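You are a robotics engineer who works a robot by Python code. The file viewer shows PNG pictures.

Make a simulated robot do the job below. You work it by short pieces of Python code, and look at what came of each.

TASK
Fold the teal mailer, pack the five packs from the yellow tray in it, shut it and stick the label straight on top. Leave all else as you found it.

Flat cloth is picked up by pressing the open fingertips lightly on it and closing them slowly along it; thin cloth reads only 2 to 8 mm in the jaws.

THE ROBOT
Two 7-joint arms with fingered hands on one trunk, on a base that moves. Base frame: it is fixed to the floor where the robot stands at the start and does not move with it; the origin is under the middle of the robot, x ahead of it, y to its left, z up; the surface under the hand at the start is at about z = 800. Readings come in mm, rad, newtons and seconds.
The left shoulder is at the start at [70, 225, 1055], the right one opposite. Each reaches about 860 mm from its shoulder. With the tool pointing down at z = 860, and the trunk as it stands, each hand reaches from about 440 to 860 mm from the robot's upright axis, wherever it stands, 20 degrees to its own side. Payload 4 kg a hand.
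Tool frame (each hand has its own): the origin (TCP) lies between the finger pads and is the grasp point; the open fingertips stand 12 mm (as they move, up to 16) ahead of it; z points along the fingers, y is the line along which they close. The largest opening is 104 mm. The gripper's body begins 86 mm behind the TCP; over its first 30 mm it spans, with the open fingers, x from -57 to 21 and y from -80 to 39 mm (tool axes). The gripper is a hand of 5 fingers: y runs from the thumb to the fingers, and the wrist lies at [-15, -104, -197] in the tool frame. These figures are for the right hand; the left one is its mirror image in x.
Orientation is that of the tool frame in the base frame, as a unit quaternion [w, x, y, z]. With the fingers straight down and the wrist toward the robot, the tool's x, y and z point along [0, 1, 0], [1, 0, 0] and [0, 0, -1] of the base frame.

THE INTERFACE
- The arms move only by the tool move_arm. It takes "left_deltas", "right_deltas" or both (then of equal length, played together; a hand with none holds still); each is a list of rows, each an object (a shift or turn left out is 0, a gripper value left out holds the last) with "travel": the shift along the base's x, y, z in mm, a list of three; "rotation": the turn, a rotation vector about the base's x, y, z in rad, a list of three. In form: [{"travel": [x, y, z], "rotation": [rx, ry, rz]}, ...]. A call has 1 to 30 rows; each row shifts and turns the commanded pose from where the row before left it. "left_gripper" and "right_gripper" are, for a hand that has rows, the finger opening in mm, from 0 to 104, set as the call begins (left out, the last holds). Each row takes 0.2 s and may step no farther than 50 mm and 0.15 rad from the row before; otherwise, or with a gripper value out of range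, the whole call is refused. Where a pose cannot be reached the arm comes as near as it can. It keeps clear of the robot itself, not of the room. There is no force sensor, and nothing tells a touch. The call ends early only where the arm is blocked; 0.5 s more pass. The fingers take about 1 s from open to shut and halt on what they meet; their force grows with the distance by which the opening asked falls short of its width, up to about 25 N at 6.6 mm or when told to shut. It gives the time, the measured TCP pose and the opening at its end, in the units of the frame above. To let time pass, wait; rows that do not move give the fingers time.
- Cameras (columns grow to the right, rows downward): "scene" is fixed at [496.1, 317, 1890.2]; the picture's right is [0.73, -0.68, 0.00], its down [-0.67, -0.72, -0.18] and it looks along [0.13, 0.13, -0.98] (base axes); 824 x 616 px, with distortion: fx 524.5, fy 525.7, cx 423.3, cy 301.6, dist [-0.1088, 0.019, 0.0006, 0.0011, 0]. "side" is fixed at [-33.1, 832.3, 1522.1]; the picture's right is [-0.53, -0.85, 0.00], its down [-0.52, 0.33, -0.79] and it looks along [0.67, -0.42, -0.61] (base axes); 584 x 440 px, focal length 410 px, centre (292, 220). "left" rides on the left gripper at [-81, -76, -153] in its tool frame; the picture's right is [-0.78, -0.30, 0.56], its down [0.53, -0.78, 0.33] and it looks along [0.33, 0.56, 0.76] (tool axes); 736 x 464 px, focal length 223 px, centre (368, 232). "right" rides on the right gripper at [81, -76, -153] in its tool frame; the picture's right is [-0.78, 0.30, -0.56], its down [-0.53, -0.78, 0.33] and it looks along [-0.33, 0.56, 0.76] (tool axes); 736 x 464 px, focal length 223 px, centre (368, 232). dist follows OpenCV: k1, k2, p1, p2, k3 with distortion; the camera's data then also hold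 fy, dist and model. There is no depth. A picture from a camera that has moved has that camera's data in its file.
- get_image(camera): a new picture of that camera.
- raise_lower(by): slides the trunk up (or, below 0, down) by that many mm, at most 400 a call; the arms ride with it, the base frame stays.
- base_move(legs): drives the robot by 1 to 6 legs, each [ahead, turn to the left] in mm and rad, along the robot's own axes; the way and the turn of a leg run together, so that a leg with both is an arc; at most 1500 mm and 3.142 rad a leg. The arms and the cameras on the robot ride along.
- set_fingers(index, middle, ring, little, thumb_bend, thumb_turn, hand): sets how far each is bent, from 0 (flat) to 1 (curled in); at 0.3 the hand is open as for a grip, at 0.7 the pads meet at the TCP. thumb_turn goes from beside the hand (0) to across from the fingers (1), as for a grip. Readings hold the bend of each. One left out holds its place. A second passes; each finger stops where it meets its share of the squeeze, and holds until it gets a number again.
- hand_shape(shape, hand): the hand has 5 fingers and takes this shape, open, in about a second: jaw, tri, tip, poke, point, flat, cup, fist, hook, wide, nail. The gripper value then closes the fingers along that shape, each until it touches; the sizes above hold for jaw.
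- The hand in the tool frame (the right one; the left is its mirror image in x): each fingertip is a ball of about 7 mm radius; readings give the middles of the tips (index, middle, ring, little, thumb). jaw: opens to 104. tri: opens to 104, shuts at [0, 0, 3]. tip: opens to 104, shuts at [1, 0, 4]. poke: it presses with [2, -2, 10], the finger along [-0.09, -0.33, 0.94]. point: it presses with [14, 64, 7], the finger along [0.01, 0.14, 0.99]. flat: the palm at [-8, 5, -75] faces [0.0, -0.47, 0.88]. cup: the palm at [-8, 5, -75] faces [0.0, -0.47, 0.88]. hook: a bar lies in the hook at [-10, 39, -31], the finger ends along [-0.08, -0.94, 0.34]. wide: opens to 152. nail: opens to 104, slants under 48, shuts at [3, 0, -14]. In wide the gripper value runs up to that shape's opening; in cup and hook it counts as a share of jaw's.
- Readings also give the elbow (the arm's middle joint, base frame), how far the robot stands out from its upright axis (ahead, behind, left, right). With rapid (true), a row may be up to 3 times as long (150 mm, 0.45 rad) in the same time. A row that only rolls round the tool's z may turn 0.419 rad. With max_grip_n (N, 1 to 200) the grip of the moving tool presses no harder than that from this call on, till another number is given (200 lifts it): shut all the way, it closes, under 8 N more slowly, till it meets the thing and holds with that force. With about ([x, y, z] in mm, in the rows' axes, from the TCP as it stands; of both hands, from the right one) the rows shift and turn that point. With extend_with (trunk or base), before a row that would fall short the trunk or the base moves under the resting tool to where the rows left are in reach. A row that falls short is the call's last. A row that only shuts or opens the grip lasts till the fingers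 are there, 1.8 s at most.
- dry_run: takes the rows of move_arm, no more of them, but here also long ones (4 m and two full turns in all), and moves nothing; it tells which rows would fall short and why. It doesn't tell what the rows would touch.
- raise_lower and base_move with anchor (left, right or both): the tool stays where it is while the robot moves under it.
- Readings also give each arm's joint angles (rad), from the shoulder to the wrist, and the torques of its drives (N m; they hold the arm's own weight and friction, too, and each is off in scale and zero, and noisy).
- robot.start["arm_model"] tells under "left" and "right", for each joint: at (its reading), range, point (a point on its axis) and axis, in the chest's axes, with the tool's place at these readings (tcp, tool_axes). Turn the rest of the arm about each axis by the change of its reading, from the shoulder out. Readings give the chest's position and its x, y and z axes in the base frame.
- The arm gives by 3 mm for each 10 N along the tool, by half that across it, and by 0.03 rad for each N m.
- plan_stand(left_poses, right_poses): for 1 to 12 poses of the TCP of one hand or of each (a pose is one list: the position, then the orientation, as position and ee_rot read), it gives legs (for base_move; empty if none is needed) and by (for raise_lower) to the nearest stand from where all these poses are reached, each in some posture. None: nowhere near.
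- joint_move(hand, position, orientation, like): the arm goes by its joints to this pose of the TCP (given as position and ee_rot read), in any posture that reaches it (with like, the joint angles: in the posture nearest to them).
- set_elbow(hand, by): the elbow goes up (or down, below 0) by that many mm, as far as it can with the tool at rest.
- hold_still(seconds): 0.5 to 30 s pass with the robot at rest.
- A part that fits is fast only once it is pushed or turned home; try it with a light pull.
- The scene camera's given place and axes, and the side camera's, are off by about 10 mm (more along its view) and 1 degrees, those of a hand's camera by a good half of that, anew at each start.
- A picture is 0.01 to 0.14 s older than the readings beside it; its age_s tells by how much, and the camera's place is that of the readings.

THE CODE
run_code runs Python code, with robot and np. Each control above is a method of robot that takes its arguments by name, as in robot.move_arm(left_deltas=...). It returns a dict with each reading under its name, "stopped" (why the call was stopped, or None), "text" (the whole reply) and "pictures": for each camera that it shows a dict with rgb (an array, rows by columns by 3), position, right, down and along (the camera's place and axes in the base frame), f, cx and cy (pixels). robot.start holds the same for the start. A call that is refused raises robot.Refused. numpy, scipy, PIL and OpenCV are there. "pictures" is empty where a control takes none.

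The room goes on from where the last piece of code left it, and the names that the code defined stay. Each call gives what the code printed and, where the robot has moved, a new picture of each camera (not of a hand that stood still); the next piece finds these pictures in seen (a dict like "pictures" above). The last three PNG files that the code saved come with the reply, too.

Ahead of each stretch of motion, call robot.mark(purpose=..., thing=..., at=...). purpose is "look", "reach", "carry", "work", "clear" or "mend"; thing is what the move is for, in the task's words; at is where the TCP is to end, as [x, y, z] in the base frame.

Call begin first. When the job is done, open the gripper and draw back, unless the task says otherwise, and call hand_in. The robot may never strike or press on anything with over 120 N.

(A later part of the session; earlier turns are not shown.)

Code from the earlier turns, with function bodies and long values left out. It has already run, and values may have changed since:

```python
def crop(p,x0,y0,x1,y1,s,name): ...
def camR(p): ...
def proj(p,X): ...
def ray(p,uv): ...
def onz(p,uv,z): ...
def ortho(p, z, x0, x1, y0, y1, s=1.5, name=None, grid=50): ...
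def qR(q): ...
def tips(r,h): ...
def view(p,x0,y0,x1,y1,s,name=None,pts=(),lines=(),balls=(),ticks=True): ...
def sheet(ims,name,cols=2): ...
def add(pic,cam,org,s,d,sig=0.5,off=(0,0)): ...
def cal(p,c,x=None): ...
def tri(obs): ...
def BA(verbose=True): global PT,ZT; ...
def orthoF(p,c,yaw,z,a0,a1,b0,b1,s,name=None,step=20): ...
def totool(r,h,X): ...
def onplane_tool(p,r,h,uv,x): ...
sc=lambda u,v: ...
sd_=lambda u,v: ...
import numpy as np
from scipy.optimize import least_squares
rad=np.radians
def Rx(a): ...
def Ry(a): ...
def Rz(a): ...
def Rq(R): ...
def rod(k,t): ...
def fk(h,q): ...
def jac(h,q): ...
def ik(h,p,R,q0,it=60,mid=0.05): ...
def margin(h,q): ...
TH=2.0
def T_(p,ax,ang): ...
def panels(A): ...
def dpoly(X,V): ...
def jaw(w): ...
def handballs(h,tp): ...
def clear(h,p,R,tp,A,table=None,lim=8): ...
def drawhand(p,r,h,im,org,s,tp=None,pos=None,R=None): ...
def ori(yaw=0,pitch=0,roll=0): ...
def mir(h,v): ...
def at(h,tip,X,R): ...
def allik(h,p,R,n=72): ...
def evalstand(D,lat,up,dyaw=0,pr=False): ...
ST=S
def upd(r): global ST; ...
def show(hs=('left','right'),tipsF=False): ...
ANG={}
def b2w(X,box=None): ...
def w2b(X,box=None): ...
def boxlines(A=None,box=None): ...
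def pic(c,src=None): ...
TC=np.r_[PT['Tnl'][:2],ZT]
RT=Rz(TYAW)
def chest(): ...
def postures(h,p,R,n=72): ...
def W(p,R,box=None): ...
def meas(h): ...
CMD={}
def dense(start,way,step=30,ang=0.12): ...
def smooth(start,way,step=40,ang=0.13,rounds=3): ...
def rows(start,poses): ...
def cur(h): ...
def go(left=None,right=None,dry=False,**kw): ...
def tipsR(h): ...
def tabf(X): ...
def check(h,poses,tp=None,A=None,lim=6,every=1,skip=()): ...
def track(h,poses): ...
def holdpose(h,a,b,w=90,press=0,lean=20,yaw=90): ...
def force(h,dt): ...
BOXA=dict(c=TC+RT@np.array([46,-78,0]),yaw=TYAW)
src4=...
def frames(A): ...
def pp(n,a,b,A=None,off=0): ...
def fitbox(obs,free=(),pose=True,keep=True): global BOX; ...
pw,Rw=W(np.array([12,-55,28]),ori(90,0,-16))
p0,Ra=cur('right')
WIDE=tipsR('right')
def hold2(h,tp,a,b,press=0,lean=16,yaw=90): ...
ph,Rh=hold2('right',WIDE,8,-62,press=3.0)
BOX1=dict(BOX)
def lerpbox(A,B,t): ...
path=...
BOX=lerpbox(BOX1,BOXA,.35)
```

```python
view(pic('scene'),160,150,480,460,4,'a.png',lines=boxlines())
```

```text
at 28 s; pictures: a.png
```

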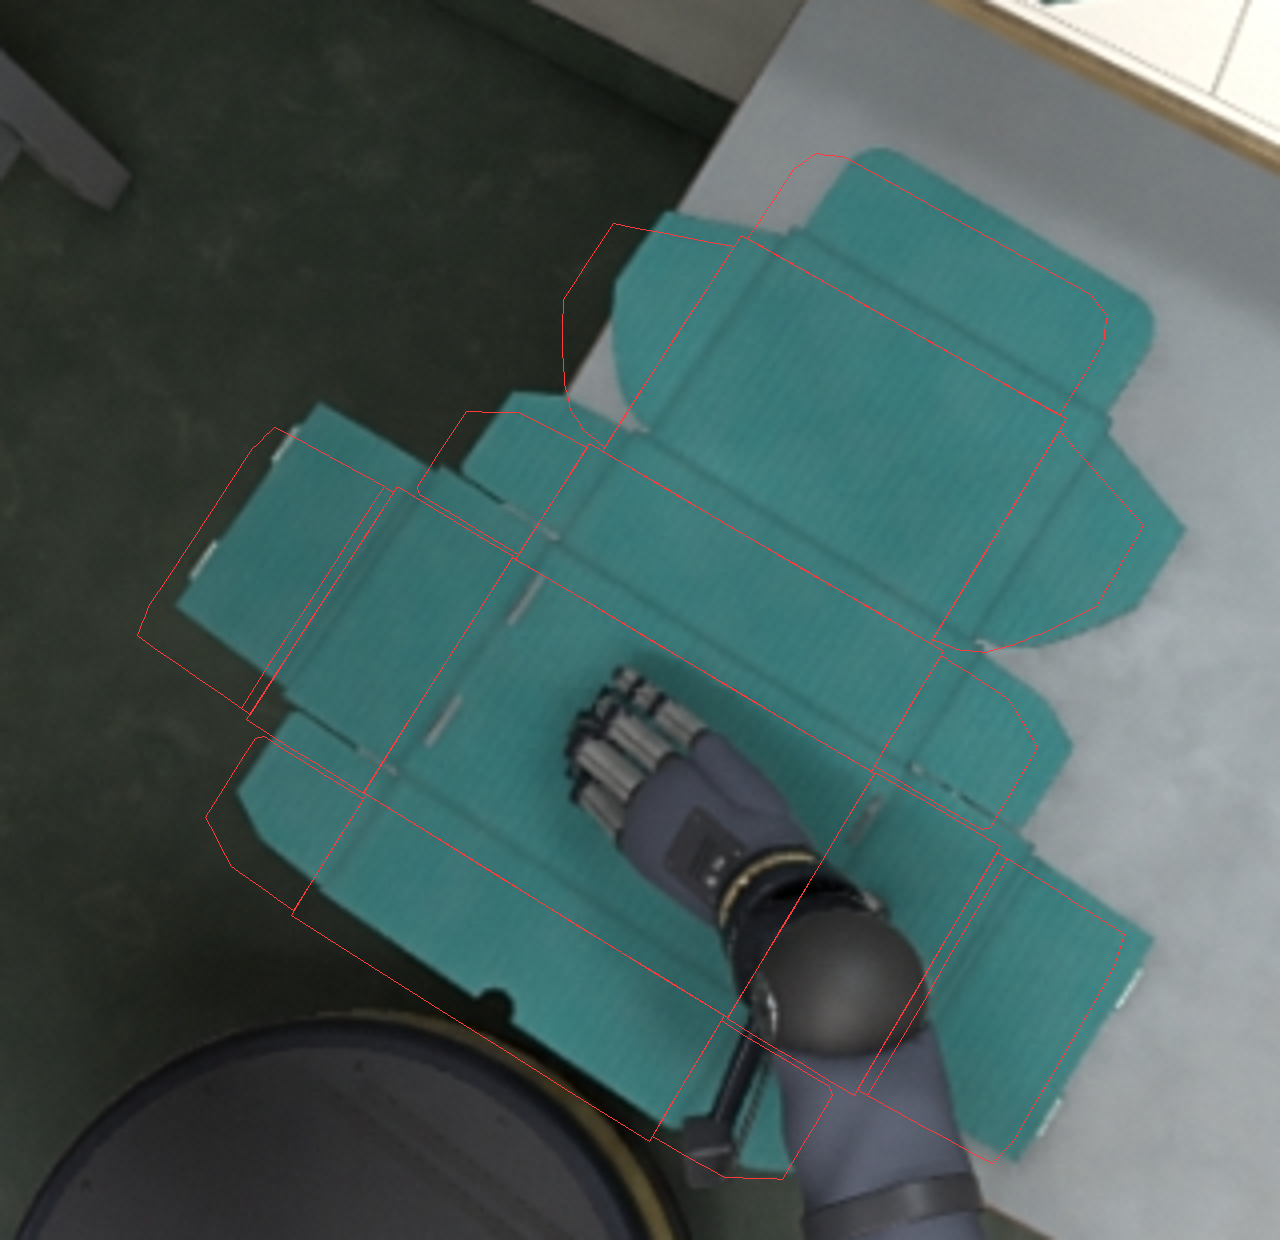

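```python
fitbox([(pic('scene'),(160,150),4,[('floor',38,106.7,527,601),('floor',-38,106.7,444,721),('iL',66,264,319,402),('iL',-66,264,176,605),('iR',66,-264,1155,938),('iR',-66,-264,1019,1161),('dL',255,166.5,666,211),('eFL',-126,177.5,237,790),('eBR',126,-177.5,1074,744),('dR',255,-166.5,1186,529)])])
print(w2b(tips(ST,'right')).round(1))
print('table left edge b at a=',[(a,round(float(w2b(TC+RT@[t,0,0])[1]),1)) for a,t in[(round(float(w2b(TC+RT@[t,0,0])[0])),t) for t in(0,110,240,320,360)]])
print('front edge',[w2b(TC+RT@[0,-t,0]).round()[:2] for t in(0,140,280,400)])
FLATT=tipsR('left')
def slab(h,p,R,tp,A,parts):
    N,X,r=handballs(h,tp); X=p+X@R.T; o={}
    for n,V in panels(A).items():
        if n in parts:
            d=dpoly(X,V)-r
            for k in np.unique(N): o[k]=min(o.get(k,99),d[N==k].min())
    return o
# end of the push: which hand direction keeps all but the index tip clear?
for th in(60,110):
  A=dict(B=th); best=[]
  for yaw in(-70,-80,-90,-100,-110):
    for pit in(10,25,40):
      for roll in(0,20,40,60,80):
        R=ori(yaw,pit,roll); p=pp('lid',168,84,A,-8)-R@mir('left',FLATT[0]); N,X,r=handballs('left',FLATT); X=p+X@R.T
        M=frames(A)['lid']; nrm=M[:3,2]; dd=np.full(len(X),99.)
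        for n,V in panels(A).items():
            d=dpoly(X,V)-r
            if n in('B','lid','dL','eBL'): d=np.where(((X-V[0])@nrm>0)&(d<6),-10,d)
            dd=np.minimum(dd,d)
        far=np.linalg.norm(X-(p+R@mir('left',FLATT[0])),axis=1)>40
        ps_=postures('left',*W(p,R),24); m=max([x[0] for x in ps_ if abs(x[1][4])+abs(x[1][6])<3.3],default=-1)
        best.append((round(dd[far].min(),1),str(N[far][dd[far].argmin()]),round(dd[~far].min(),1),yaw,pit,roll,round(m,2)))
  print(th); [print('  ',b) for b in sorted([b for b in best if b[0]>-2],key=lambda b:-b[-1])[:12]]
```

```text
fit [432.2 537.1 799.8] 15.57 table p,q [110.4 143.1] {} res [0.5 0.1 0.3 0.5 0.4 0.7 0.4 0.7 0.7 0.2]
[[ -10.5   28.9    8.9]
 [   5.7   30.3   11.3]
 [  21.2   32.8   20.3]
 [  31.9   25.5   44.2]
 [   2.6 -136.8    8.6]]
table left edge b at a= [(-120, 134.8), (-11, 142.7), (119, 152.1), (199, 157.8), (239, 160.7)]
front edge [array([-120.,  135.]), array([-110.,   -5.]), array([-100., -144.]), array([ -92., -264.])]
60
   (np.float64(0.2), 'th', np.float64(0.0), -110, 40, 20, -1)
   (np.float64(1.7), 'f0', np.float64(-3.5), -110, 40, 40, -1)
110
   (np.float64(-1.6), 'f0', np.float64(-1.3), -90, 40, 20, np.float64(0.77))
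   (np.float64(2.2), 'th', np.float64(-0.0), -110, 40, 80, np.float64(0.3))
at 28 s; pictures: none, as the robot has not moved
```

```python
BOX2=dict(BOX)
BOX=dict(c=b2w([-16,31,0]),yaw=BOX2['yaw'])
def backpose(th,x,b,yaw,pit,roll,off=-8.5):
    R=ori(yaw,pit,roll); return W(pp('lid',x,b,dict(B=th),off)-R@mir('left',FLATT[0]),R)
def bestm(h,p,R,dz=0):
    o=[x for x in postures(h,p-np.array([0,0,dz]),R,24) if abs(x[1][4])+abs(x[1][6])<3.3]; return max([x[0] for x in o],default=-1)
for th,x,b in[(0,188,142),(15,186,130),(30,184,126),(50,182,124),(70,182,124),(90,182,124),(110,182,124)]:
    res=[]
    for yaw in(-60,-70,-80,-90):
      for pit in(22,32,40):
        for roll in(0,20,40):
            p,R=backpose(th,x,b,yaw,pit,roll); c=clear('left',w2b(p),Rz(-BOX['yaw'])@R,FLATT,dict(B=th),tabf,30)
            oth=min([k for k in c if not(k[1][0]=='f' and k[2] in('dL','lid'))],default=(30,)); fl=min([k for k in c if (k[1][0]=='f' and k[2] in('dL','lid'))])
            if oth[0]>2 and fl[0]>-8: res.append((yaw,pit,roll,oth,fl[:2],round(bestm('left',p,R),2),round(bestm('left',p,R,-80),2)))
    print(th); [print('   ',k) for k in sorted(res,key=lambda k:-k[-1])[:5]]
BOX=dict(BOX2)
```

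```text
0
    (-60, 32, 40, (8.1, 'f1', 'TABLE'), (-4.2, 'f0'), np.float64(0.68), np.float64(0.96))
    (-70, 22, 40, (4.6, 'f1', 'TABLE'), (-5.6, 'f0'), np.float64(0.71), np.float64(0.96))
    (-70, 22, 20, (2.6, 'f1', 'TABLE'), (-6.7, 'f0'), np.float64(0.53), np.float64(0.8))
    (-60, 40, 40, (9.3, 'f1', 'TABLE'), (-3.1, 'f0'), np.float64(0.37), np.float64(0.75))
    (-70, 32, 40, (6.2, 'f1', 'TABLE'), (-4.2, 'f0'), np.float64(0.34), np.float64(0.71))
15
    (-70, 22, 40, (2.2, 'th', 'eBL'), (-7.3, 'f0'), np.float64(0.85), np.float64(1.05))
    (-60, 40, 40, (11.0, 'th', 'eBL'), (-7.7, 'f0'), np.float64(0.59), np.float64(0.88))
    (-80, 22, 40, (9.3, 'th', 'eBL'), (-7.4, 'f0'), np.float64(0.58), np.float64(0.82))
    (-90, 40, 40, (15.9, 'f0', 'TABLE'), (-7.6, 'f0'), -1, -1)
30
    (-60, 32, 0, (10.2, 'th', 'eBL'), (-7.1, 'f0'), np.float64(0.78), np.float64(1.0))
    (-80, 22, 40, (3.7, 'th', 'eBL'), (-7.8, 'f0'), np.float64(0.75), np.float64(0.94))
    (-80, 22, 0, (20.0, 'th', 'eBL'), (-7.5, 'f0'), np.float64(0.19), np.float64(0.51))
50
    (-60, 40, 20, (9.7, 'th', 'eBL'), (-7.3, 'f0'), np.float64(0.95), np.float64(1.15))
    (-60, 32, 0, (24.4, 'th', 'dL'), (-7.3, 'f0'), np.float64(1.0), np.float64(1.12))
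    (-60, 40, 0, (18.4, 'th', 'eBL'), (-7.9, 'f0'), np.float64(0.9), np.float64(1.11))
    (-70, 32, 20, (13.4, 'th', 'eBL'), (-7.5, 'f1'), np.float64(0.87), np.float64(1.05))
    (-70, 22, 0, (25.0, 'th', 'dL'), (-7.4, 'f0'), np.float64(0.86), np.float64(1.01))
70
    (-70, 40, 40, (12.2, 'th', 'eBL'), (-7.8, 'f0'), np.float64(0.99), np.float64(1.13))
    (-70, 32, 20, (24.0, 'th', 'dL'), (-7.9, 'f0'), np.float64(1.08), np.float64(1.06))
    (-60, 40, 20, (24.3, 'th', 'dL'), (-7.4, 'f0'), np.float64(1.15), np.float64(0.97))
    (-60, 32, 0, (29.0, 'th', 'dL'), (-7.8, 'f0'), np.float64(1.1), np.float64(0.95))
    (-70, 22, 20, (26.0, 'th', 'dL'), (-7.3, 'f0'), np.float64(1.07), np.float64(0.95))
90
    (-80, 32, 0, (20.6, 'th', 'dL'), (-7.5, 'f0'), np.float64(0.96), np.float64(1.11))
    (-80, 40, 0, (21.6, 'th', 'dL'), (-6.6, 'f0'), np.float64(0.86), np.float64(1.05))
    (-90, 32, 20, (18.2, 'th', 'dL'), (-6.1, 'f0'), np.float64(0.82), np.float64(0.98))
    (-90, 22, 0, (13.3, 'th', 'dL'), (-0.9, 'f0'), np.float64(0.82), np.float64(0.86))
    (-90, 32, 0, (15.7, 'th', 'dL'), (-0.8, 'f0'), np.float64(0.7), np.float64(0.86))
110
    (-90, 32, 20, (15.7, 'th', 'dL'), (-0.8, 'f0'), np.float64(1.02), np.float64(1.1))
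    (-90, 40, 40, (19.0, 'th', 'dL'), (-4.6, 'f0'), np.float64(0.91), np.float64(1.09))
    (-80, 40, 0, (18.9, 'th', 'dL'), (-2.7, 'f0'), np.float64(1.04), np.float64(1.08))
    (-90, 32, 40, (18.2, 'th', 'dL'), (-6.1, 'f0'), np.float64(1.1), np.float64(1.05))
    (-80, 40, 20, (20.9, 'th', 'dL'), (-6.2, 'f0'), np.float64(1.08), np.float64(1.04))
at 28 s; pictures: none, as the robot has not moved
```

```python
p0,Ra=cur('right'); Rb=Rz(BOX['yaw']); v=Rb@np.array([-24,62,0.])
path=[(p0+[0,0,-3],Ra)]+[(p0+[0,0,-3]+v*t,Ra) for t in(.07,.2,.36,.52,.68,.84,.95,1)]
robot.mark(purpose='carry',thing='teal mailer',at=[float(x) for x in path[-1][0]])
r=go(right=path); show(['right'],True)
```

```text
right off target [ 1.4 -0.8  4.6] turn [ 0.001 -0.001 -0.002] w 152.1
right [408.1 541.5 795. ] w 152.1 q [ 0.99  0.64 -1.41  1.71  1.34 -0.77 -0.82] tq [ 8.53  0.87  5.17  5.04  0.11 -0.07  0.12] elbow [ 296.  139. 1035.]
   wide [0.15, 0.16, 0.13, 0.0, 0.0, 1.0] [[5.5, 82.5, -14.0], [-11.2, 82.8, -13.1], [-28.7, 84.8, -17.3], [-45.4, 77.5, -37.5], [0.7, -84.6, -16.2]]
at 30 s; pictures: scene, right, side
```

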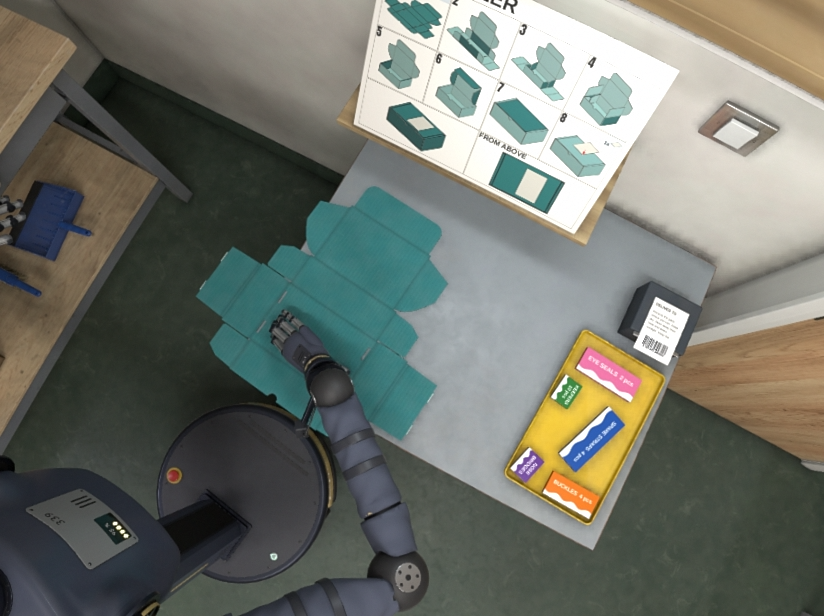

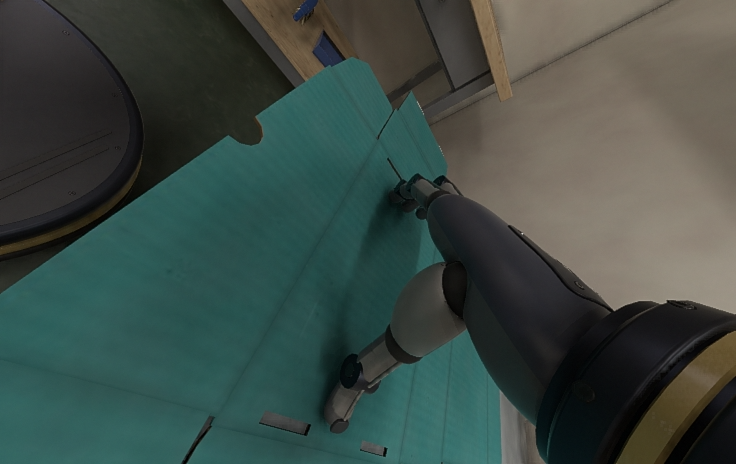

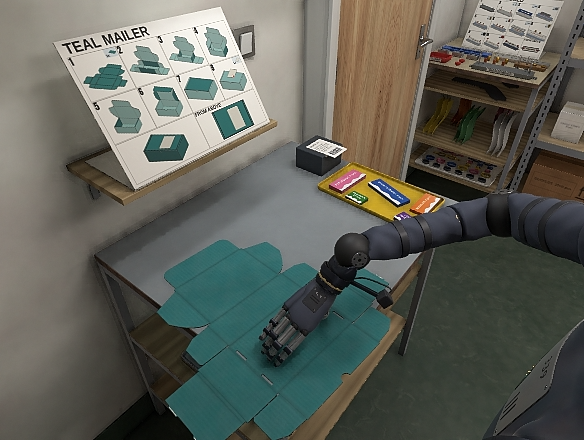

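```python
view(pic('scene'),160,150,480,460,4,'a.png')
```

```text
at 30 s; pictures: a.png
```

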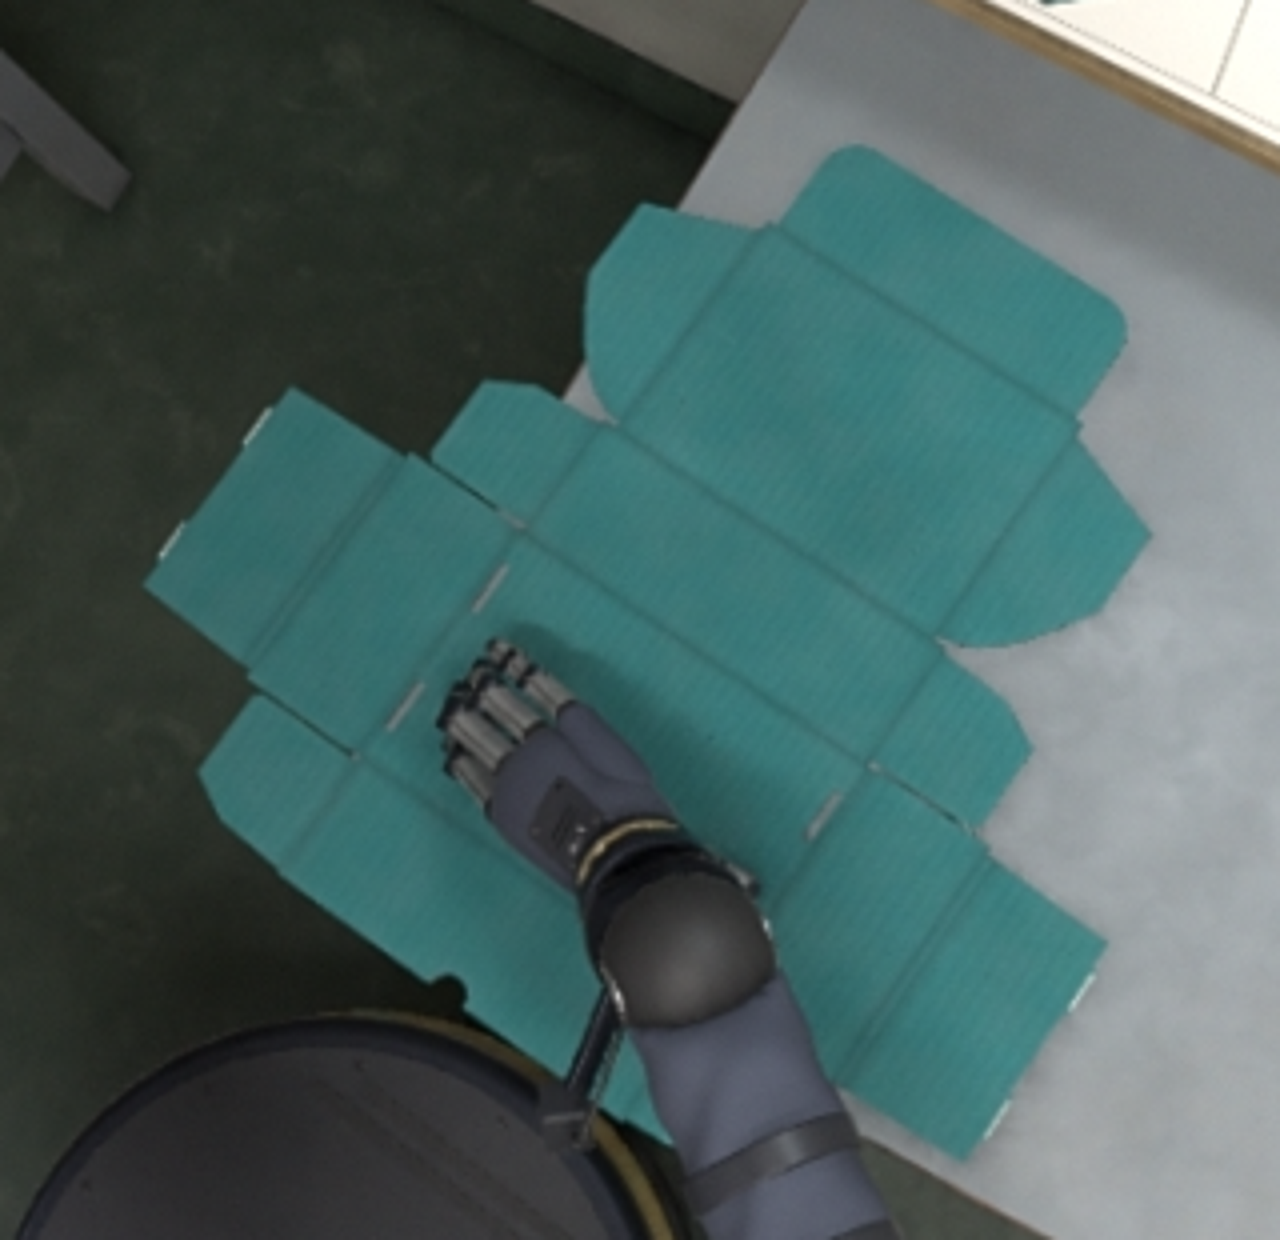

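```python
fitbox([(pic('scene'),(160,150),4,[('floor',38,106.7,491,588),('floor',-38,106.7,406,706),('floor',38,-106.7,825,816),('iL',66,264,293,386),('iL',-66,264,143,585),('iR',66,-264,1109,942),('iR',-66,-264,966,1163),('dL',255,166.5,642,203),('eFL',-126,177.5,198,772),('eBR',126,-177.5,1034,746),('dR',255,-166.5,1153,535)])])
print(w2b(tips(ST,'right')).round(1))
print('left edge',[w2b(TC+RT@[t,0,0]).round()[:2] for t in(0,110,240,290,310,350)])
print('front edge',[w2b(TC+RT@[0,-t,0]).round()[:2] for t in(0,140,280,380)])
def B_(p,R): return w2b(p),Rz(-BOX['yaw'])@R
for A in(dict(B=100),dict(B=110),dict(B=120)): print(A,[c for c in clear('right',*B_(*meas('right')),tipsR('right'),A,None,25) if c[2] not in('floor','oR')][:4])
def touch(h,p,R,tp,A,names,d,gap=0):
    """slide the hand (box axes) along d from afar till it meets one of the panels; gives the place"""
    N,X,r=handballs(h,tp); X=X@R.T; Pn=panels(A); d=np.array(d,float); s=-60.
    for k in range(200):
        m=min((dpoly(X+p+s*d,Pn[n])-r).min() for n in names)-gap
        if m<0.05 or s>60: break
        s+=max(m,.05)
    return p+s*d
KB=[(0,197,152,-65,32,30),(6,196,150,-66,32,29),(14,192,138,-68,31,26),(22,188,130,-70,30,20),(32,186,126,-70,30,15),(50,184,124,-72,32,10),(70,184,124,-78,32,10),(90,184,124,-86,32,10),(110,184,124,-92,32,15),(130,184,124,-92,32,15)]
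def backkey(th):
    _,x,b,yaw,pit,roll=[np.interp(th,[k[0] for k in KB],[k[i] for k in KB]) for i in range(6)]
    A=dict(B=th); R=ori(yaw,pit,roll); p=pp('lid',x,b,A,-8.5)-R@mir('left',FLATT[0])
    return touch('left',p,R,FLATT,A,('dL','lid'),frames(A)['lid'][:3,2]),R
THS=[0,4,9,15,22,30,38,46,54,62,70,78,86,94,100,105,110]
arc=[W(*backkey(t)) for t in THS]
for t,(p,R) in zip(THS,arc): print(t,(w2b(p+R@mir('left',FLATT[0]))).round(),clear('left',*B_(p,R),FLATT,dict(B=t),tabf,14))
```

```text
fit [419.5 554.4 799.8] 14.07 table p,q [104.2 122.6] {} res [0.2 0.2 0.5 0.1 0.6 0.2 0.5 0.2 1.  0.8 0.3]
[[-28.4  71.8   8.6]
 [-12.1  73.1  12.3]
 [  3.4  75.9  21.3]
 [ 14.3  68.8  45.2]
 [-14.2 -94.7   9.1]]
left edge [array([-116.,  112.]), array([ -6., 123.]), array([123., 135.]), array([173., 140.]), array([193., 142.]), array([233., 146.])]
front edge [array([-116.,  112.]), array([-102.,  -28.]), array([ -88., -167.]), array([ -79., -266.])]
{'B': 100} []
{'B': 110} [(5.4, 'wrist', 'dR'), (6.1, 'wrist', 'lid'), (7.5, 'wrist', 'tuck'), (16.6, 'palm', 'lid')]
{'B': 120} [(-28.8, 'wrist', 'dR'), (-28.3, 'wrist', 'lid'), (-25.4, 'wrist', 'tuck'), (-8.9, 'palm', 'lid')]
0 [197. 152. -36.] [(-4.5, 'f1', 'TABLE'), (0.0, 'f2', 'dL'), (4.0, 'f0', 'TABLE'), (10.3, 'f1', 'dL'), (11.6, 'f2', 'TABLE')]
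4 [198. 151. -25.] [(-6.1, 'f1', 'TABLE'), (0.0, 'f2', 'dL'), (0.9, 'f0', 'TABLE'), (8.8, 'f1', 'dL'), (10.0, 'f2', 'TABLE')]
9 [198. 146. -12.] [(-4.8, 'f1', 'TABLE'), (-4.2, 'f0', 'TABLE'), (0.0, 'f2', 'dL'), (7.3, 'f1', 'dL'), (10.9, 'f2', 'TABLE'), (13.5, 'f0', 'dL')]
15 [196. 137.   1.] [(-5.8, 'f0', 'TABLE'), (0.0, 'f2', 'dL'), (6.1, 'f1', 'dL'), (7.5, 'f0', 'dL'), (7.8, 'f1', 'TABLE'), (9.3, 'f3', 'dL')]
22 [190. 130.  18.] [(0.0, 'f0', 'dL'), (1.2, 'f2', 'dL'), (4.7, 'f1', 'dL'), (11.0, 'f0', 'TABLE'), (12.3, 'f3', 'dL'), (12.9, 'th', 'eBL')]
30 [186. 127.  32.] [(0.0, 'f0', 'dL'), (8.0, 'th', 'eBL'), (9.2, 'f2', 'dL'), (9.4, 'f1', 'dL')]
38 [180. 125.  47.] [(-0.0, 'f0', 'dL'), (5.4, 'th', 'eBL'), (12.3, 'f1', 'dL')]
46 [171. 124.  61.] [(0.0, 'f0', 'dL'), (6.6, 'th', 'eBL'), (12.5, 'th', 'dL')]
54 [161. 124.  75.] [(0.0, 'f0', 'dL'), (10.6, 'th', 'dL'), (11.3, 'th', 'eBL')]
62 [148. 124.  87.] [(0.0, 'f0', 'dL'), (9.8, 'th', 'dL')]
70 [133. 124.  98.] [(0.0, 'f0', 'dL'), (9.8, 'th', 'dL')]
78 [116. 124. 106.] [(0.0, 'f0', 'dL'), (10.7, 'th', 'dL')]
86 [ 97. 124. 112.] [(0.0, 'f0', 'dL'), (12.2, 'th', 'dL')]
94 [ 77. 124. 114.] [(0.0, 'f0', 'dL'), (13.4, 'th', 'dL')]
100 [ 63. 124. 113.] [(0.0, 'f0', 'dL')]
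105 [ 51. 124. 111.] [(0.0, 'f0', 'dL')]
110 [ 41. 124. 109.] [(0.0, 'f0', 'dL'), (14.0, 'th', 'dL')]
at 30 s; pictures: none, as the robot has not moved
```

```python
KB=[(0,208,157,-62,36,5),(4,208,156.5,-62,36,5),(8,207,154,-63,36,5),(14,201,143,-66,35,6),(22,193,131,-70,33,8),(32,187,126,-72,32,10),(50,185,124,-74,32,10),(70,184,124,-79,32,10),(90,184,124,-86,32,10),(110,184,124,-92,32,15),(130,184,124,-92,32,15)]
THS=[0,3,7,12,18,25,32]
arc=[W(*backkey(t)) for t in THS]
for t,(p,R) in zip(THS,arc): print(t,(w2b(p+R@mir('left',FLATT[0]))).round(),clear('left',*B_(p,R),FLATT,dict(B=t),tabf,14))
p,R=backkey(0)
pre=[W(p+[-70,90,130],R),W(p+[-15,50,0],R),W(p+[-5,16,-6],R)]
app=smooth(cur('left'),pre,step=42)+dense(pre[-1],[W(p+[0,0,-5],R)+(10,)])
check('left',app,A={},lim=10); track('left',app+arc+[W(*backkey(t)) for t in range(40,120,10)])
def pivot(h,start,axis_pts,ang,n):
    a,b=axis_pts; k=(a-b)/np.linalg.norm(a-b); return [(a+rod(k,rad(ang)*i/n)@(start[0]-a),rod(k,rad(ang)*i/n)@start[1]) for i in range(1,n+1)]
T=tips(ST,'right'); off=cur('right')[0]-meas('right')[0]
lean=pivot('right',cur('right'),(T[0]+off,T[4]+off),-11,8)
print(B_(*lean[-1])[1][:,2].round(2))
for A in(dict(B=110),dict(B=120)): print(A,[c for c in clear('right',*B_(*lean[-1]),tipsR('right'),A,None,25) if c[2] not in('floor','oR')][:4])
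print(len(app)); go(left=app+arc,right=lean,dry=True)
```

```text
0 [208. 157. -16.] [(0.0, 'f1', 'dL'), (2.7, 'f1', 'TABLE'), (3.1, 'f0', 'dL'), (3.3, 'f2', 'dL'), (6.3, 'f0', 'TABLE')]
3 [209. 157.  -8.] [(0.0, 'f1', 'dL'), (1.8, 'f0', 'dL'), (2.3, 'f1', 'TABLE'), (3.7, 'f2', 'dL'), (5.9, 'f0', 'TABLE')]
7 [208. 155.   2.] [(0.0, 'f0', 'dL'), (0.7, 'f1', 'dL'), (3.9, 'f2', 'dL'), (4.2, 'f0', 'TABLE'), (5.5, 'f1', 'TABLE')]
12 [204. 147.  10.] [(0.0, 'f0', 'dL'), (3.3, 'f0', 'TABLE'), (4.0, 'f1', 'dL'), (7.1, 'f2', 'dL'), (10.8, 'f1', 'TABLE')]
18 [198. 137.  17.] [(0.0, 'f0', 'dL'), (7.5, 'f1', 'dL'), (9.7, 'f2', 'dL'), (10.1, 'f0', 'TABLE')]
25 [192. 129.  26.] [(0.0, 'f0', 'dL'), (10.8, 'f1', 'dL'), (11.3, 'th', 'eBL'), (12.9, 'f2', 'dL')]
32 [185. 126.  37.] [(0.0, 'f0', 'dL'), (7.5, 'th', 'eBL'), (12.5, 'f1', 'dL')]
14 [(7.7, 'f1', 'dL')]
15 [(6.2, 'f1', 'dL')]
16 [(2.7, 'f1', 'TABLE'), (5.0, 'f1', 'dL'), (6.3, 'f0', 'TABLE'), (6.8, 'f2', 'dL'), (7.6, 'f0', 'dL')]
  row 13 err 22.2 [ 0.93  0.31 -0.13  0.05  1.75 -1.26 -2.16]
  row 14 err 39.4 [ 0.92  0.25 -0.13  0.05  1.76 -1.21 -2.17]
  row 15 err 39.6 [ 0.93  0.23 -0.13  0.05  1.75 -1.2  -2.17]
  row 16 err 39.9 [ 0.93  0.22 -0.13  0.05  1.75 -1.19 -2.17]
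  row 17 err 35.9 [ 0.94  0.22 -0.13  0.05  1.75 -1.19 -2.16]
  row 18 err 30.2 [ 0.95  0.22 -0.13  0.05  1.74 -1.19 -2.15]
  row 19 err 25.0 [ 0.96  0.23 -0.13  0.05  1.73 -1.2  -2.13]
  row 20 err 21.4 [ 0.98  0.22 -0.15  0.05  1.71 -1.21 -2.13]
  row 21 err 16.5 [ 1.01  0.22 -0.18  0.05  1.68 -1.23 -2.13]
  row 22 err 8.1 [ 0.99  0.22 -0.2   0.13  1.65 -1.24 -2.09]
left end q [ 0.58  0.44 -0.25  1.17  1.71 -1.48 -1.69] least margin 0.02 elbow [ 85. 880. 942.]
[ 0.45  0.05 -0.89]
{'B': 110} []
{'B': 120} [(5.0, 'wrist', 'dR'), (5.0, 'wrist', 'lid'), (5.7, 'wrist', 'tuck'), (12.8, 'palm', 'lid')]
17
left hand would fall short: row 14, 15 (row 14: the arm is stretched; short by 22.0 mm and 0.0 rad; another posture of the arm reaches the last pose; with extend_with the robot looks for a place from which the rows are in reach)
left fingertips at the last pose, as now bent (base frame): [[570.0, 721.0, 838.0], [593.0, 722.0, 846.0], [607.0, 742.0, 850.0], [612.0, 774.0, 853.0], [521.0, 743.0, 835.0]]
right fingertips at the last pose, as now bent (base frame): [[373.0, 617.0, 803.0], [387.0, 623.0, 810.0], [400.0, 628.0, 822.0], [408.0, 623.0, 848.0], [428.0, 461.0, 804.0]]
at 30 s; pictures: scene, side
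```

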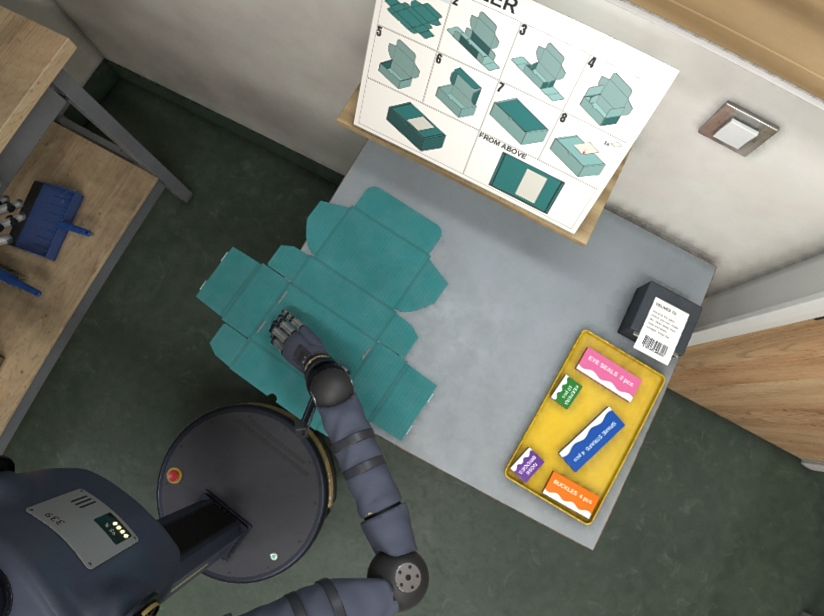

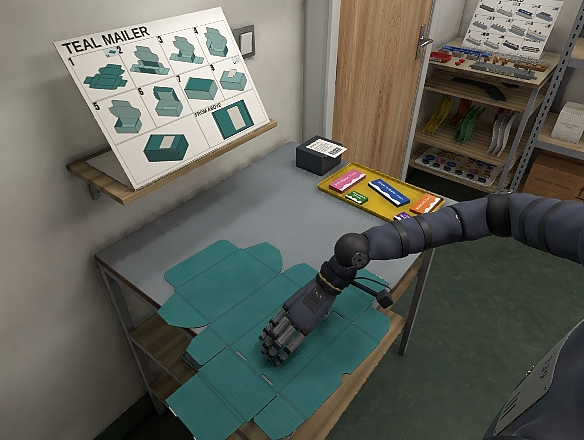

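```python
FT=FLATT[1]
KL=[backkey(0),backkey(50),backkey(110),at('left',FT,(-130,40,-8),ori(-50,30)),at('left',FT,(-60,40,55),ori(-50,25)),(np.array([0,160,40]),ori(-45,10)),at('left',FT,(0,250,-8),ori(-80,30)),at('left',FT,(0,115,130),ori(-90,0)),(np.array([-12,108,30]),ori(-90,0))]
KR=[B_(*lean[-1]),holdpose('right',15,-45),(np.array([0,-160,40]),ori(45,10)),(np.array([-12,-108,30]),ori(90,0))]
fw=Rz(12)@[1,0,0]
for dx,dz in[(0,0),(0,-100),(0,-140),(70,0),(50,-50),(90,0)]:
    print(dx,dz,[round(bestm('left',W(*k)[0]-fw*dx,W(*k)[1],dz),2) for k in KL],[round(bestm('right',W(*k)[0]-fw*dx,W(*k)[1],dz),2) for k in KR])
```

```text
0 0 [-1, np.float64(0.4), np.float64(0.87), np.float64(0.54), np.float64(0.4), np.float64(0.61), np.float64(0.74), np.float64(0.86), np.float64(0.95)] [np.float64(0.79), np.float64(0.89), np.float64(0.71), np.float64(0.97)]
0 -100 [np.float64(0.39), np.float64(0.71), np.float64(0.98), np.float64(0.22), np.float64(0.15), np.float64(0.49), np.float64(0.95), np.float64(0.78), np.float64(0.85)] [np.float64(0.63), np.float64(0.76), np.float64(0.59), np.float64(0.88)]
0 -140 [np.float64(0.56), np.float64(0.78), np.float64(0.97), np.float64(0.1), np.float64(0.08), np.float64(0.47), np.float64(0.95), np.float64(0.75), np.float64(0.84)] [np.float64(0.59), np.float64(0.73), np.float64(0.57), np.float64(0.83)]
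70 0 [np.float64(0.44), np.float64(0.88), np.float64(1.09), np.float64(0.47), np.float64(0.26), np.float64(0.38), np.float64(0.98), np.float64(0.6), np.float64(0.68)] [np.float64(0.56), np.float64(0.63), np.float64(0.47), np.float64(0.73)]
50 -50 [np.float64(0.57), np.float64(0.9), np.float64(1.07), np.float64(0.31), np.float64(0.15), np.float64(0.37), np.float64(0.99), np.float64(0.65), np.float64(0.69)] [np.float64(0.52), np.float64(0.62), np.float64(0.46), np.float64(0.74)]
90 0 [np.float64(0.58), np.float64(0.98), np.float64(1.02), np.float64(0.46), np.float64(0.23), np.float64(0.32), np.float64(1.0), np.float64(0.52), np.float64(0.61)] [np.float64(0.5), np.float64(0.56), np.float64(0.41), np.float64(0.65)]
at 30 s; pictures: none, as the robot has not moved
```

```python
robot.mark(purpose='reach',thing='teal mailer',at=[float(x) for x in arc[0][0]])
before=meas('right')[0]; cm=CMD['right']
r=upd(robot.raise_lower(by=-120,anchor='right')); show(tipsF=True); print(meas('right')[0]-before, r['chest position'])
CMD.pop('left',None)
p,R=backkey(0)
pre=[W(p+[-70,90,110],R),W(p+[-15,50,0],R),W(p+[-5,16,-6],R)]
app=smooth(cur('left'),pre,step=42)+dense(pre[-1],[W(p+[0,0,-5],R)+(10,)])
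check('left',app,A={},lim=10); track('left',app+arc+[W(*backkey(t)) for t in range(40,120,10)])
go(left=app+arc,right=lean,dry=True)
```

```text
left [110.9 970.9 956.2] w 0.0 q [-0.37  0.97  1.25  2.37  1.46 -1.89  0.23] tq [ 1.31 10.66  4.24  0.35 -0.34  0.78 -0.15] elbow [-177.  976.  904.]
   flat [0.01, 0.0, 0.0, 0.0, 0.7, 0.0] [[-11.6, 92.4, -20.9], [9.7, 106.1, -18.6], [33.4, 98.1, -24.5], [54.7, 75.8, -36.9], [-40.8, 57.0, -46.5]]
right [408.1 542.7 793.4] w 152.0 q [ 1.19  0.69 -1.33  1.87  1.44 -0.95 -0.67] tq [ 9.65  0.29  5.67  3.89 -0.04 -0.07  0.19] elbow [316. 130. 970.]
   wide [0.14, 0.16, 0.13, 0.0, 0.0, 1.0] [[6.5, 83.3, -13.5], [-11.2, 82.8, -13.1], [-28.7, 84.8, -17.3], [-45.4, 77.5, -37.5], [0.7, -84.6, -16.2]]
[ 0.   1.2 -1.6] [-85.3, 474.6, 1064.6]
12 [(7.7, 'f1', 'dL')]
13 [(6.2, 'f1', 'dL')]
14 [(2.7, 'f1', 'TABLE'), (5.0, 'f1', 'dL'), (6.3, 'f0', 'TABLE'), (6.8, 'f2', 'dL'), (7.6, 'f0', 'dL')]
left end q [ 0.7   0.56 -0.3   1.38  1.81 -1.47 -1.41] least margin 0.16 elbow [ 95. 916. 861.]
every row is in reach
left fingertips at the last pose, as now bent (base frame): [[568.0, 722.0, 838.0], [592.0, 722.0, 846.0], [606.0, 742.0, 850.0], [611.0, 775.0, 853.0], [519.0, 743.0, 835.0]]
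right fingertips at the last pose, as now bent (base frame): [[372.0, 618.0, 805.0], [388.0, 623.0, 811.0], [400.0, 628.0, 822.0], [408.0, 624.0, 849.0], [428.0, 461.0, 805.0]]
at 33 s; pictures: scene, left, side
```

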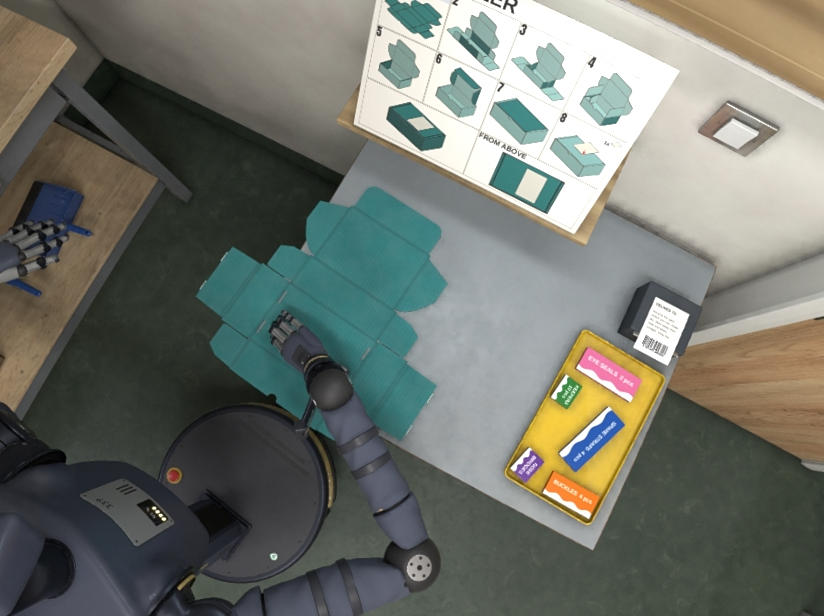

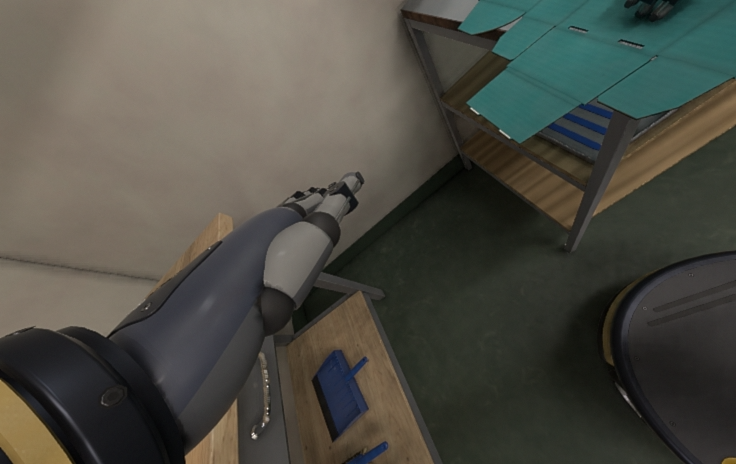

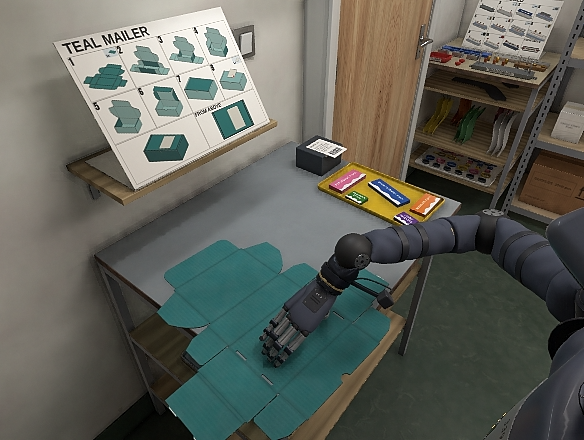

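```python
FLATT=tipsR('left')
KB=[(0,208,158.5,-60,36,5),(4,208,158,-60,36,5),(8,207,155,-62,36,5),(14,202,143,-66,35,6),(22,195,131,-71,33,8),(32,190,126,-74,32,10),(50,188,124,-76,32,10),(70,186,124,-80,32,10),(90,184,124,-86,32,10),(110,184,124,-92,32,15),(130,184,124,-92,32,15)]
THS=[0,3,7,12,18,25,32]
arc=[W(*backkey(t)) for t in THS]
for t,(p,R) in zip(THS,arc): print(t,(w2b(p+R@mir('left',FLATT[0]))).round(),clear('left',*B_(p,R),FLATT,dict(B=t),tabf,10))
p,R=backkey(0)
pre=[W(p+[-70,90,110],R),W(p+[-15,50,0],R),W(p+[-5,16,-6],R)]
app=smooth(cur('left'),pre,step=42)+dense(pre[-1],[W(p+[0,0,-5],R)+(10,)])
check('left',app,A={},lim=6)
CMD['right']=(meas('right')[0]-[0,0,1],meas('right')[1])
T=tips(ST,'right'); lean=pivot('right',cur('right'),(T[0]-[0,0,1],T[4]-[0,0,1]),-11,8); lean=[(p-[0,0,2.0*min(1,(i+1)/3)],R) for i,(p,R) in enumerate(lean)]
robot.mark(purpose='reach',thing='teal mailer',at=[float(x) for x in app[-1][0]])
r=go(left=app,right=lean); show()
print(w2b(tips(ST,'left')).round(1)); print(w2b(tips(ST,'right')).round(1))
```

```text
0 [208. 159. -15.] [(0.0, 'f1', 'dL'), (3.6, 'f0', 'dL'), (5.0, 'f1', 'TABLE'), (5.5, 'f2', 'dL'), (7.8, 'f0', 'TABLE')]
3 [209. 158.  -7.] [(-0.0, 'f1', 'dL'), (2.1, 'f0', 'dL'), (4.6, 'f1', 'TABLE'), (5.7, 'f2', 'dL'), (7.4, 'f0', 'TABLE')]
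7 [208. 156.   3.] [(0.0, 'f0', 'dL'), (0.1, 'f1', 'dL'), (4.5, 'f2', 'dL'), (5.4, 'f0', 'TABLE'), (6.9, 'f1', 'TABLE')]
12 [205. 147.  10.] [(0.0, 'f0', 'dL'), (3.5, 'f0', 'TABLE'), (4.1, 'f1', 'dL'), (7.2, 'f2', 'dL')]
18 [200. 137.  17.] [(0.0, 'f0', 'dL'), (8.1, 'f1', 'dL')]
25 [194. 130.  27.] [(0.0, 'f0', 'dL')]
32 [187. 126.  39.] [(0.0, 'f0', 'dL')]
13 [(6.0, 'f1', 'dL')]
14 [(5.0, 'f1', 'TABLE'), (5.0, 'f1', 'dL')]
left off target [-0.   1.4 -1.8] turn [-0.    -0.    -0.002] w 0.0
right off target [-2.3 -0.7  4. ] turn [ 0.006 -0.002  0.001] w 152.1
left [552.  817.3 707.6] w 0.0 q [ 0.72  0.37 -0.22  0.81  1.69 -1.08 -1.58] tq [18.03  3.55  3.55  6.06  1.03 -0.16 -0.1 ] elbow [128. 865. 844.]
right [408.1 542.8 796.1] w 152.1 q [ 1.14  0.74 -1.34  1.99  1.2  -0.83 -0.61] tq [ 8.54  1.3   3.35  3.27 -0.2  -0.56  0.14] elbow [303. 114. 958.]
[[208.1 159.8 -22.2]
 [232.3 159.4 -14.2]
 [247.8 179.7 -12.1]
 [253.8 212.4 -13.3]
 [161.2 183.2 -24.9]]
[[-31.5  73.8   9.3]
 [-15.6  73.9  15.3]
 [ -2.1  76.5  27.1]
 [  4.   68.9  52.5]
 [-16.  -94.2   9.7]]
at 37 s; pictures: scene, right, left, side
```

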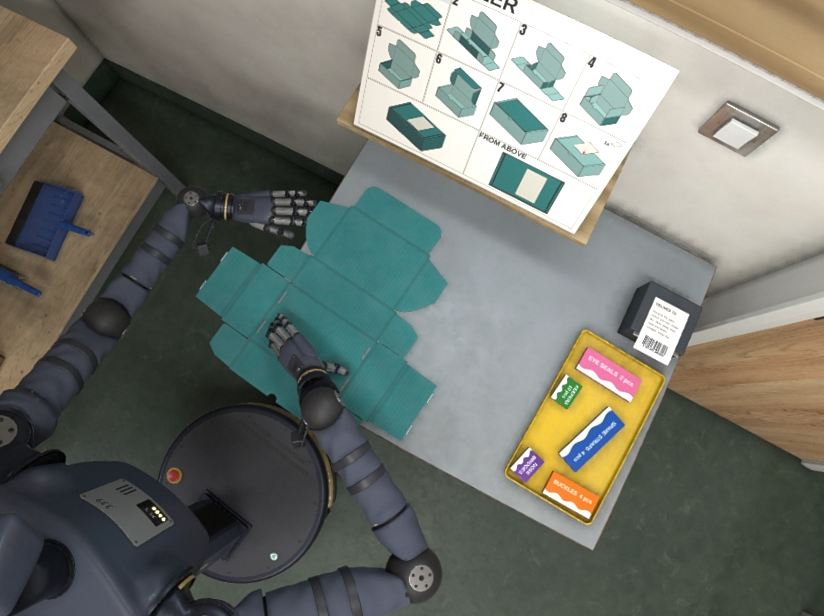

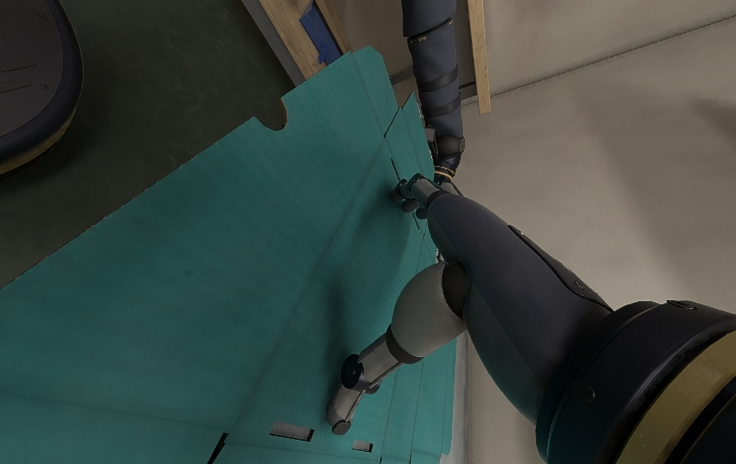

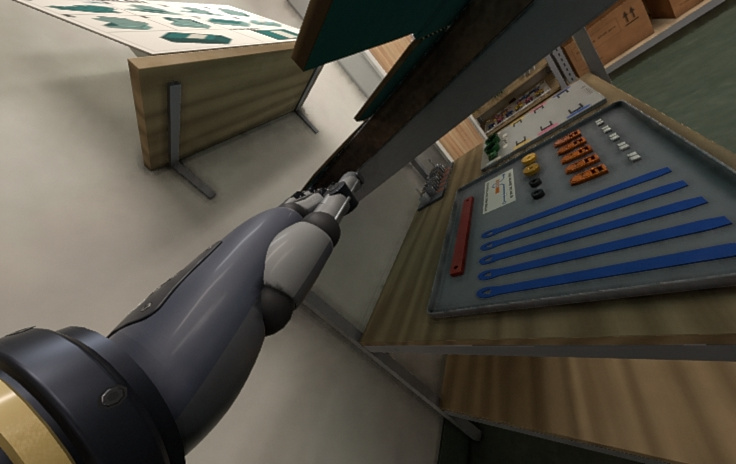

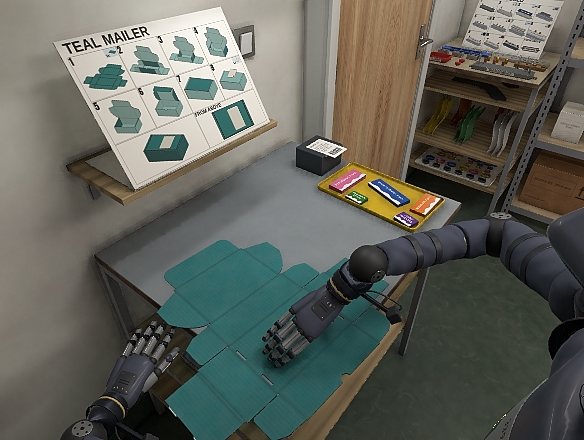

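```python
CMD['left']=(CMD['left'][0]+[0,1.4,-1.2],CMD['left'][1])
robot.mark(purpose='work',thing='teal mailer',at=[float(x) for x in W(*backkey(108))[0]])
r=go(left=arc); show(); ANG['B']=32
print(w2b(tips(ST,'left')).round(1))
```

```text
left off target [ 0.5  0.2 -0.6] turn [0.002 0.003 0.001] w 0.0
left [557.2 792.1 774.8] w 0.0 q [ 0.88  0.37 -0.31  0.82  1.64 -1.28 -1.55] tq [20.2   1.36  3.79  7.15  1.73 -0.27 -0.12] elbow [157. 870. 883.]
right [408.2 542.9 796.2] w 152.1 q [ 1.14  0.74 -1.34  1.99  1.2  -0.83 -0.61] tq [ 8.26  1.    3.06  3.33 -0.26 -0.56  0.08] elbow [303. 114. 958.]
[[188.  125.9  38.5]
 [211.4 121.4  47.1]
 [230.5 135.   52.2]
 [243.8 165.4  54.7]
 [147.8 159.7  36.5]]
at 39 s; pictures: scene, left, side
```

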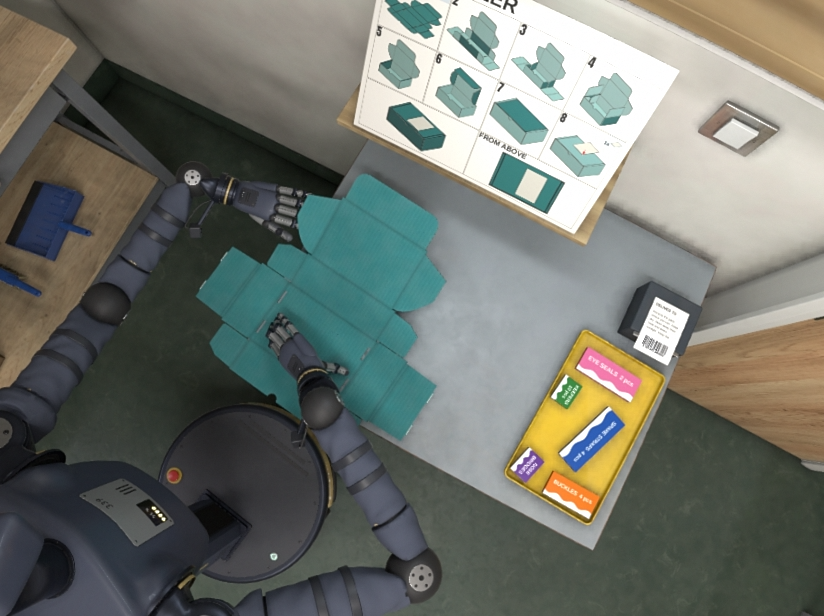

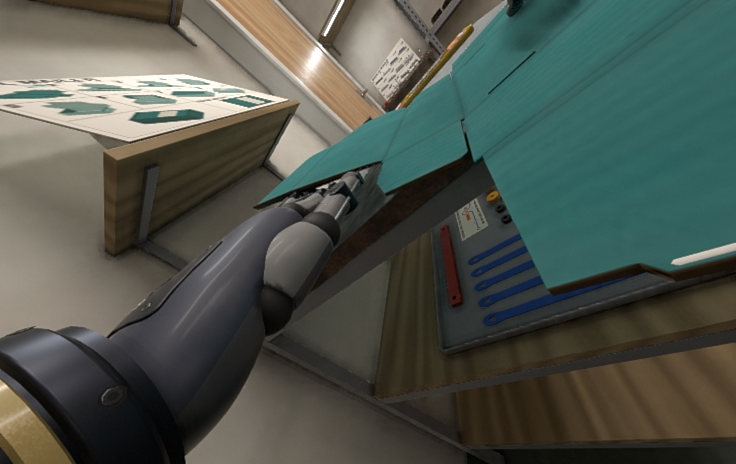

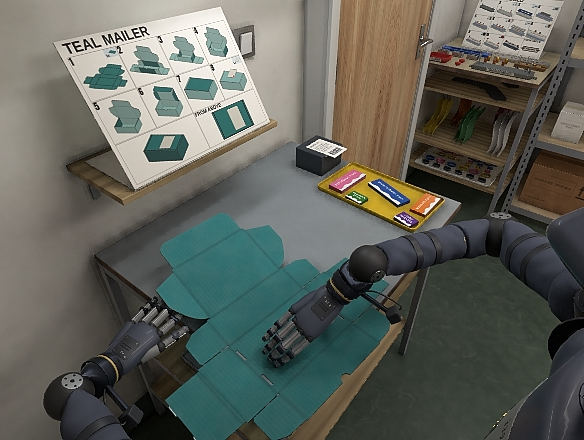

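```python
view(pic('scene'),180,150,480,450,4,'a.png',lines=boxlines())
view(pic('side'),130,170,410,440,4.5,'b.png',lines=boxlines())
```

```text
at 39 s; pictures: a.png, b.png
```

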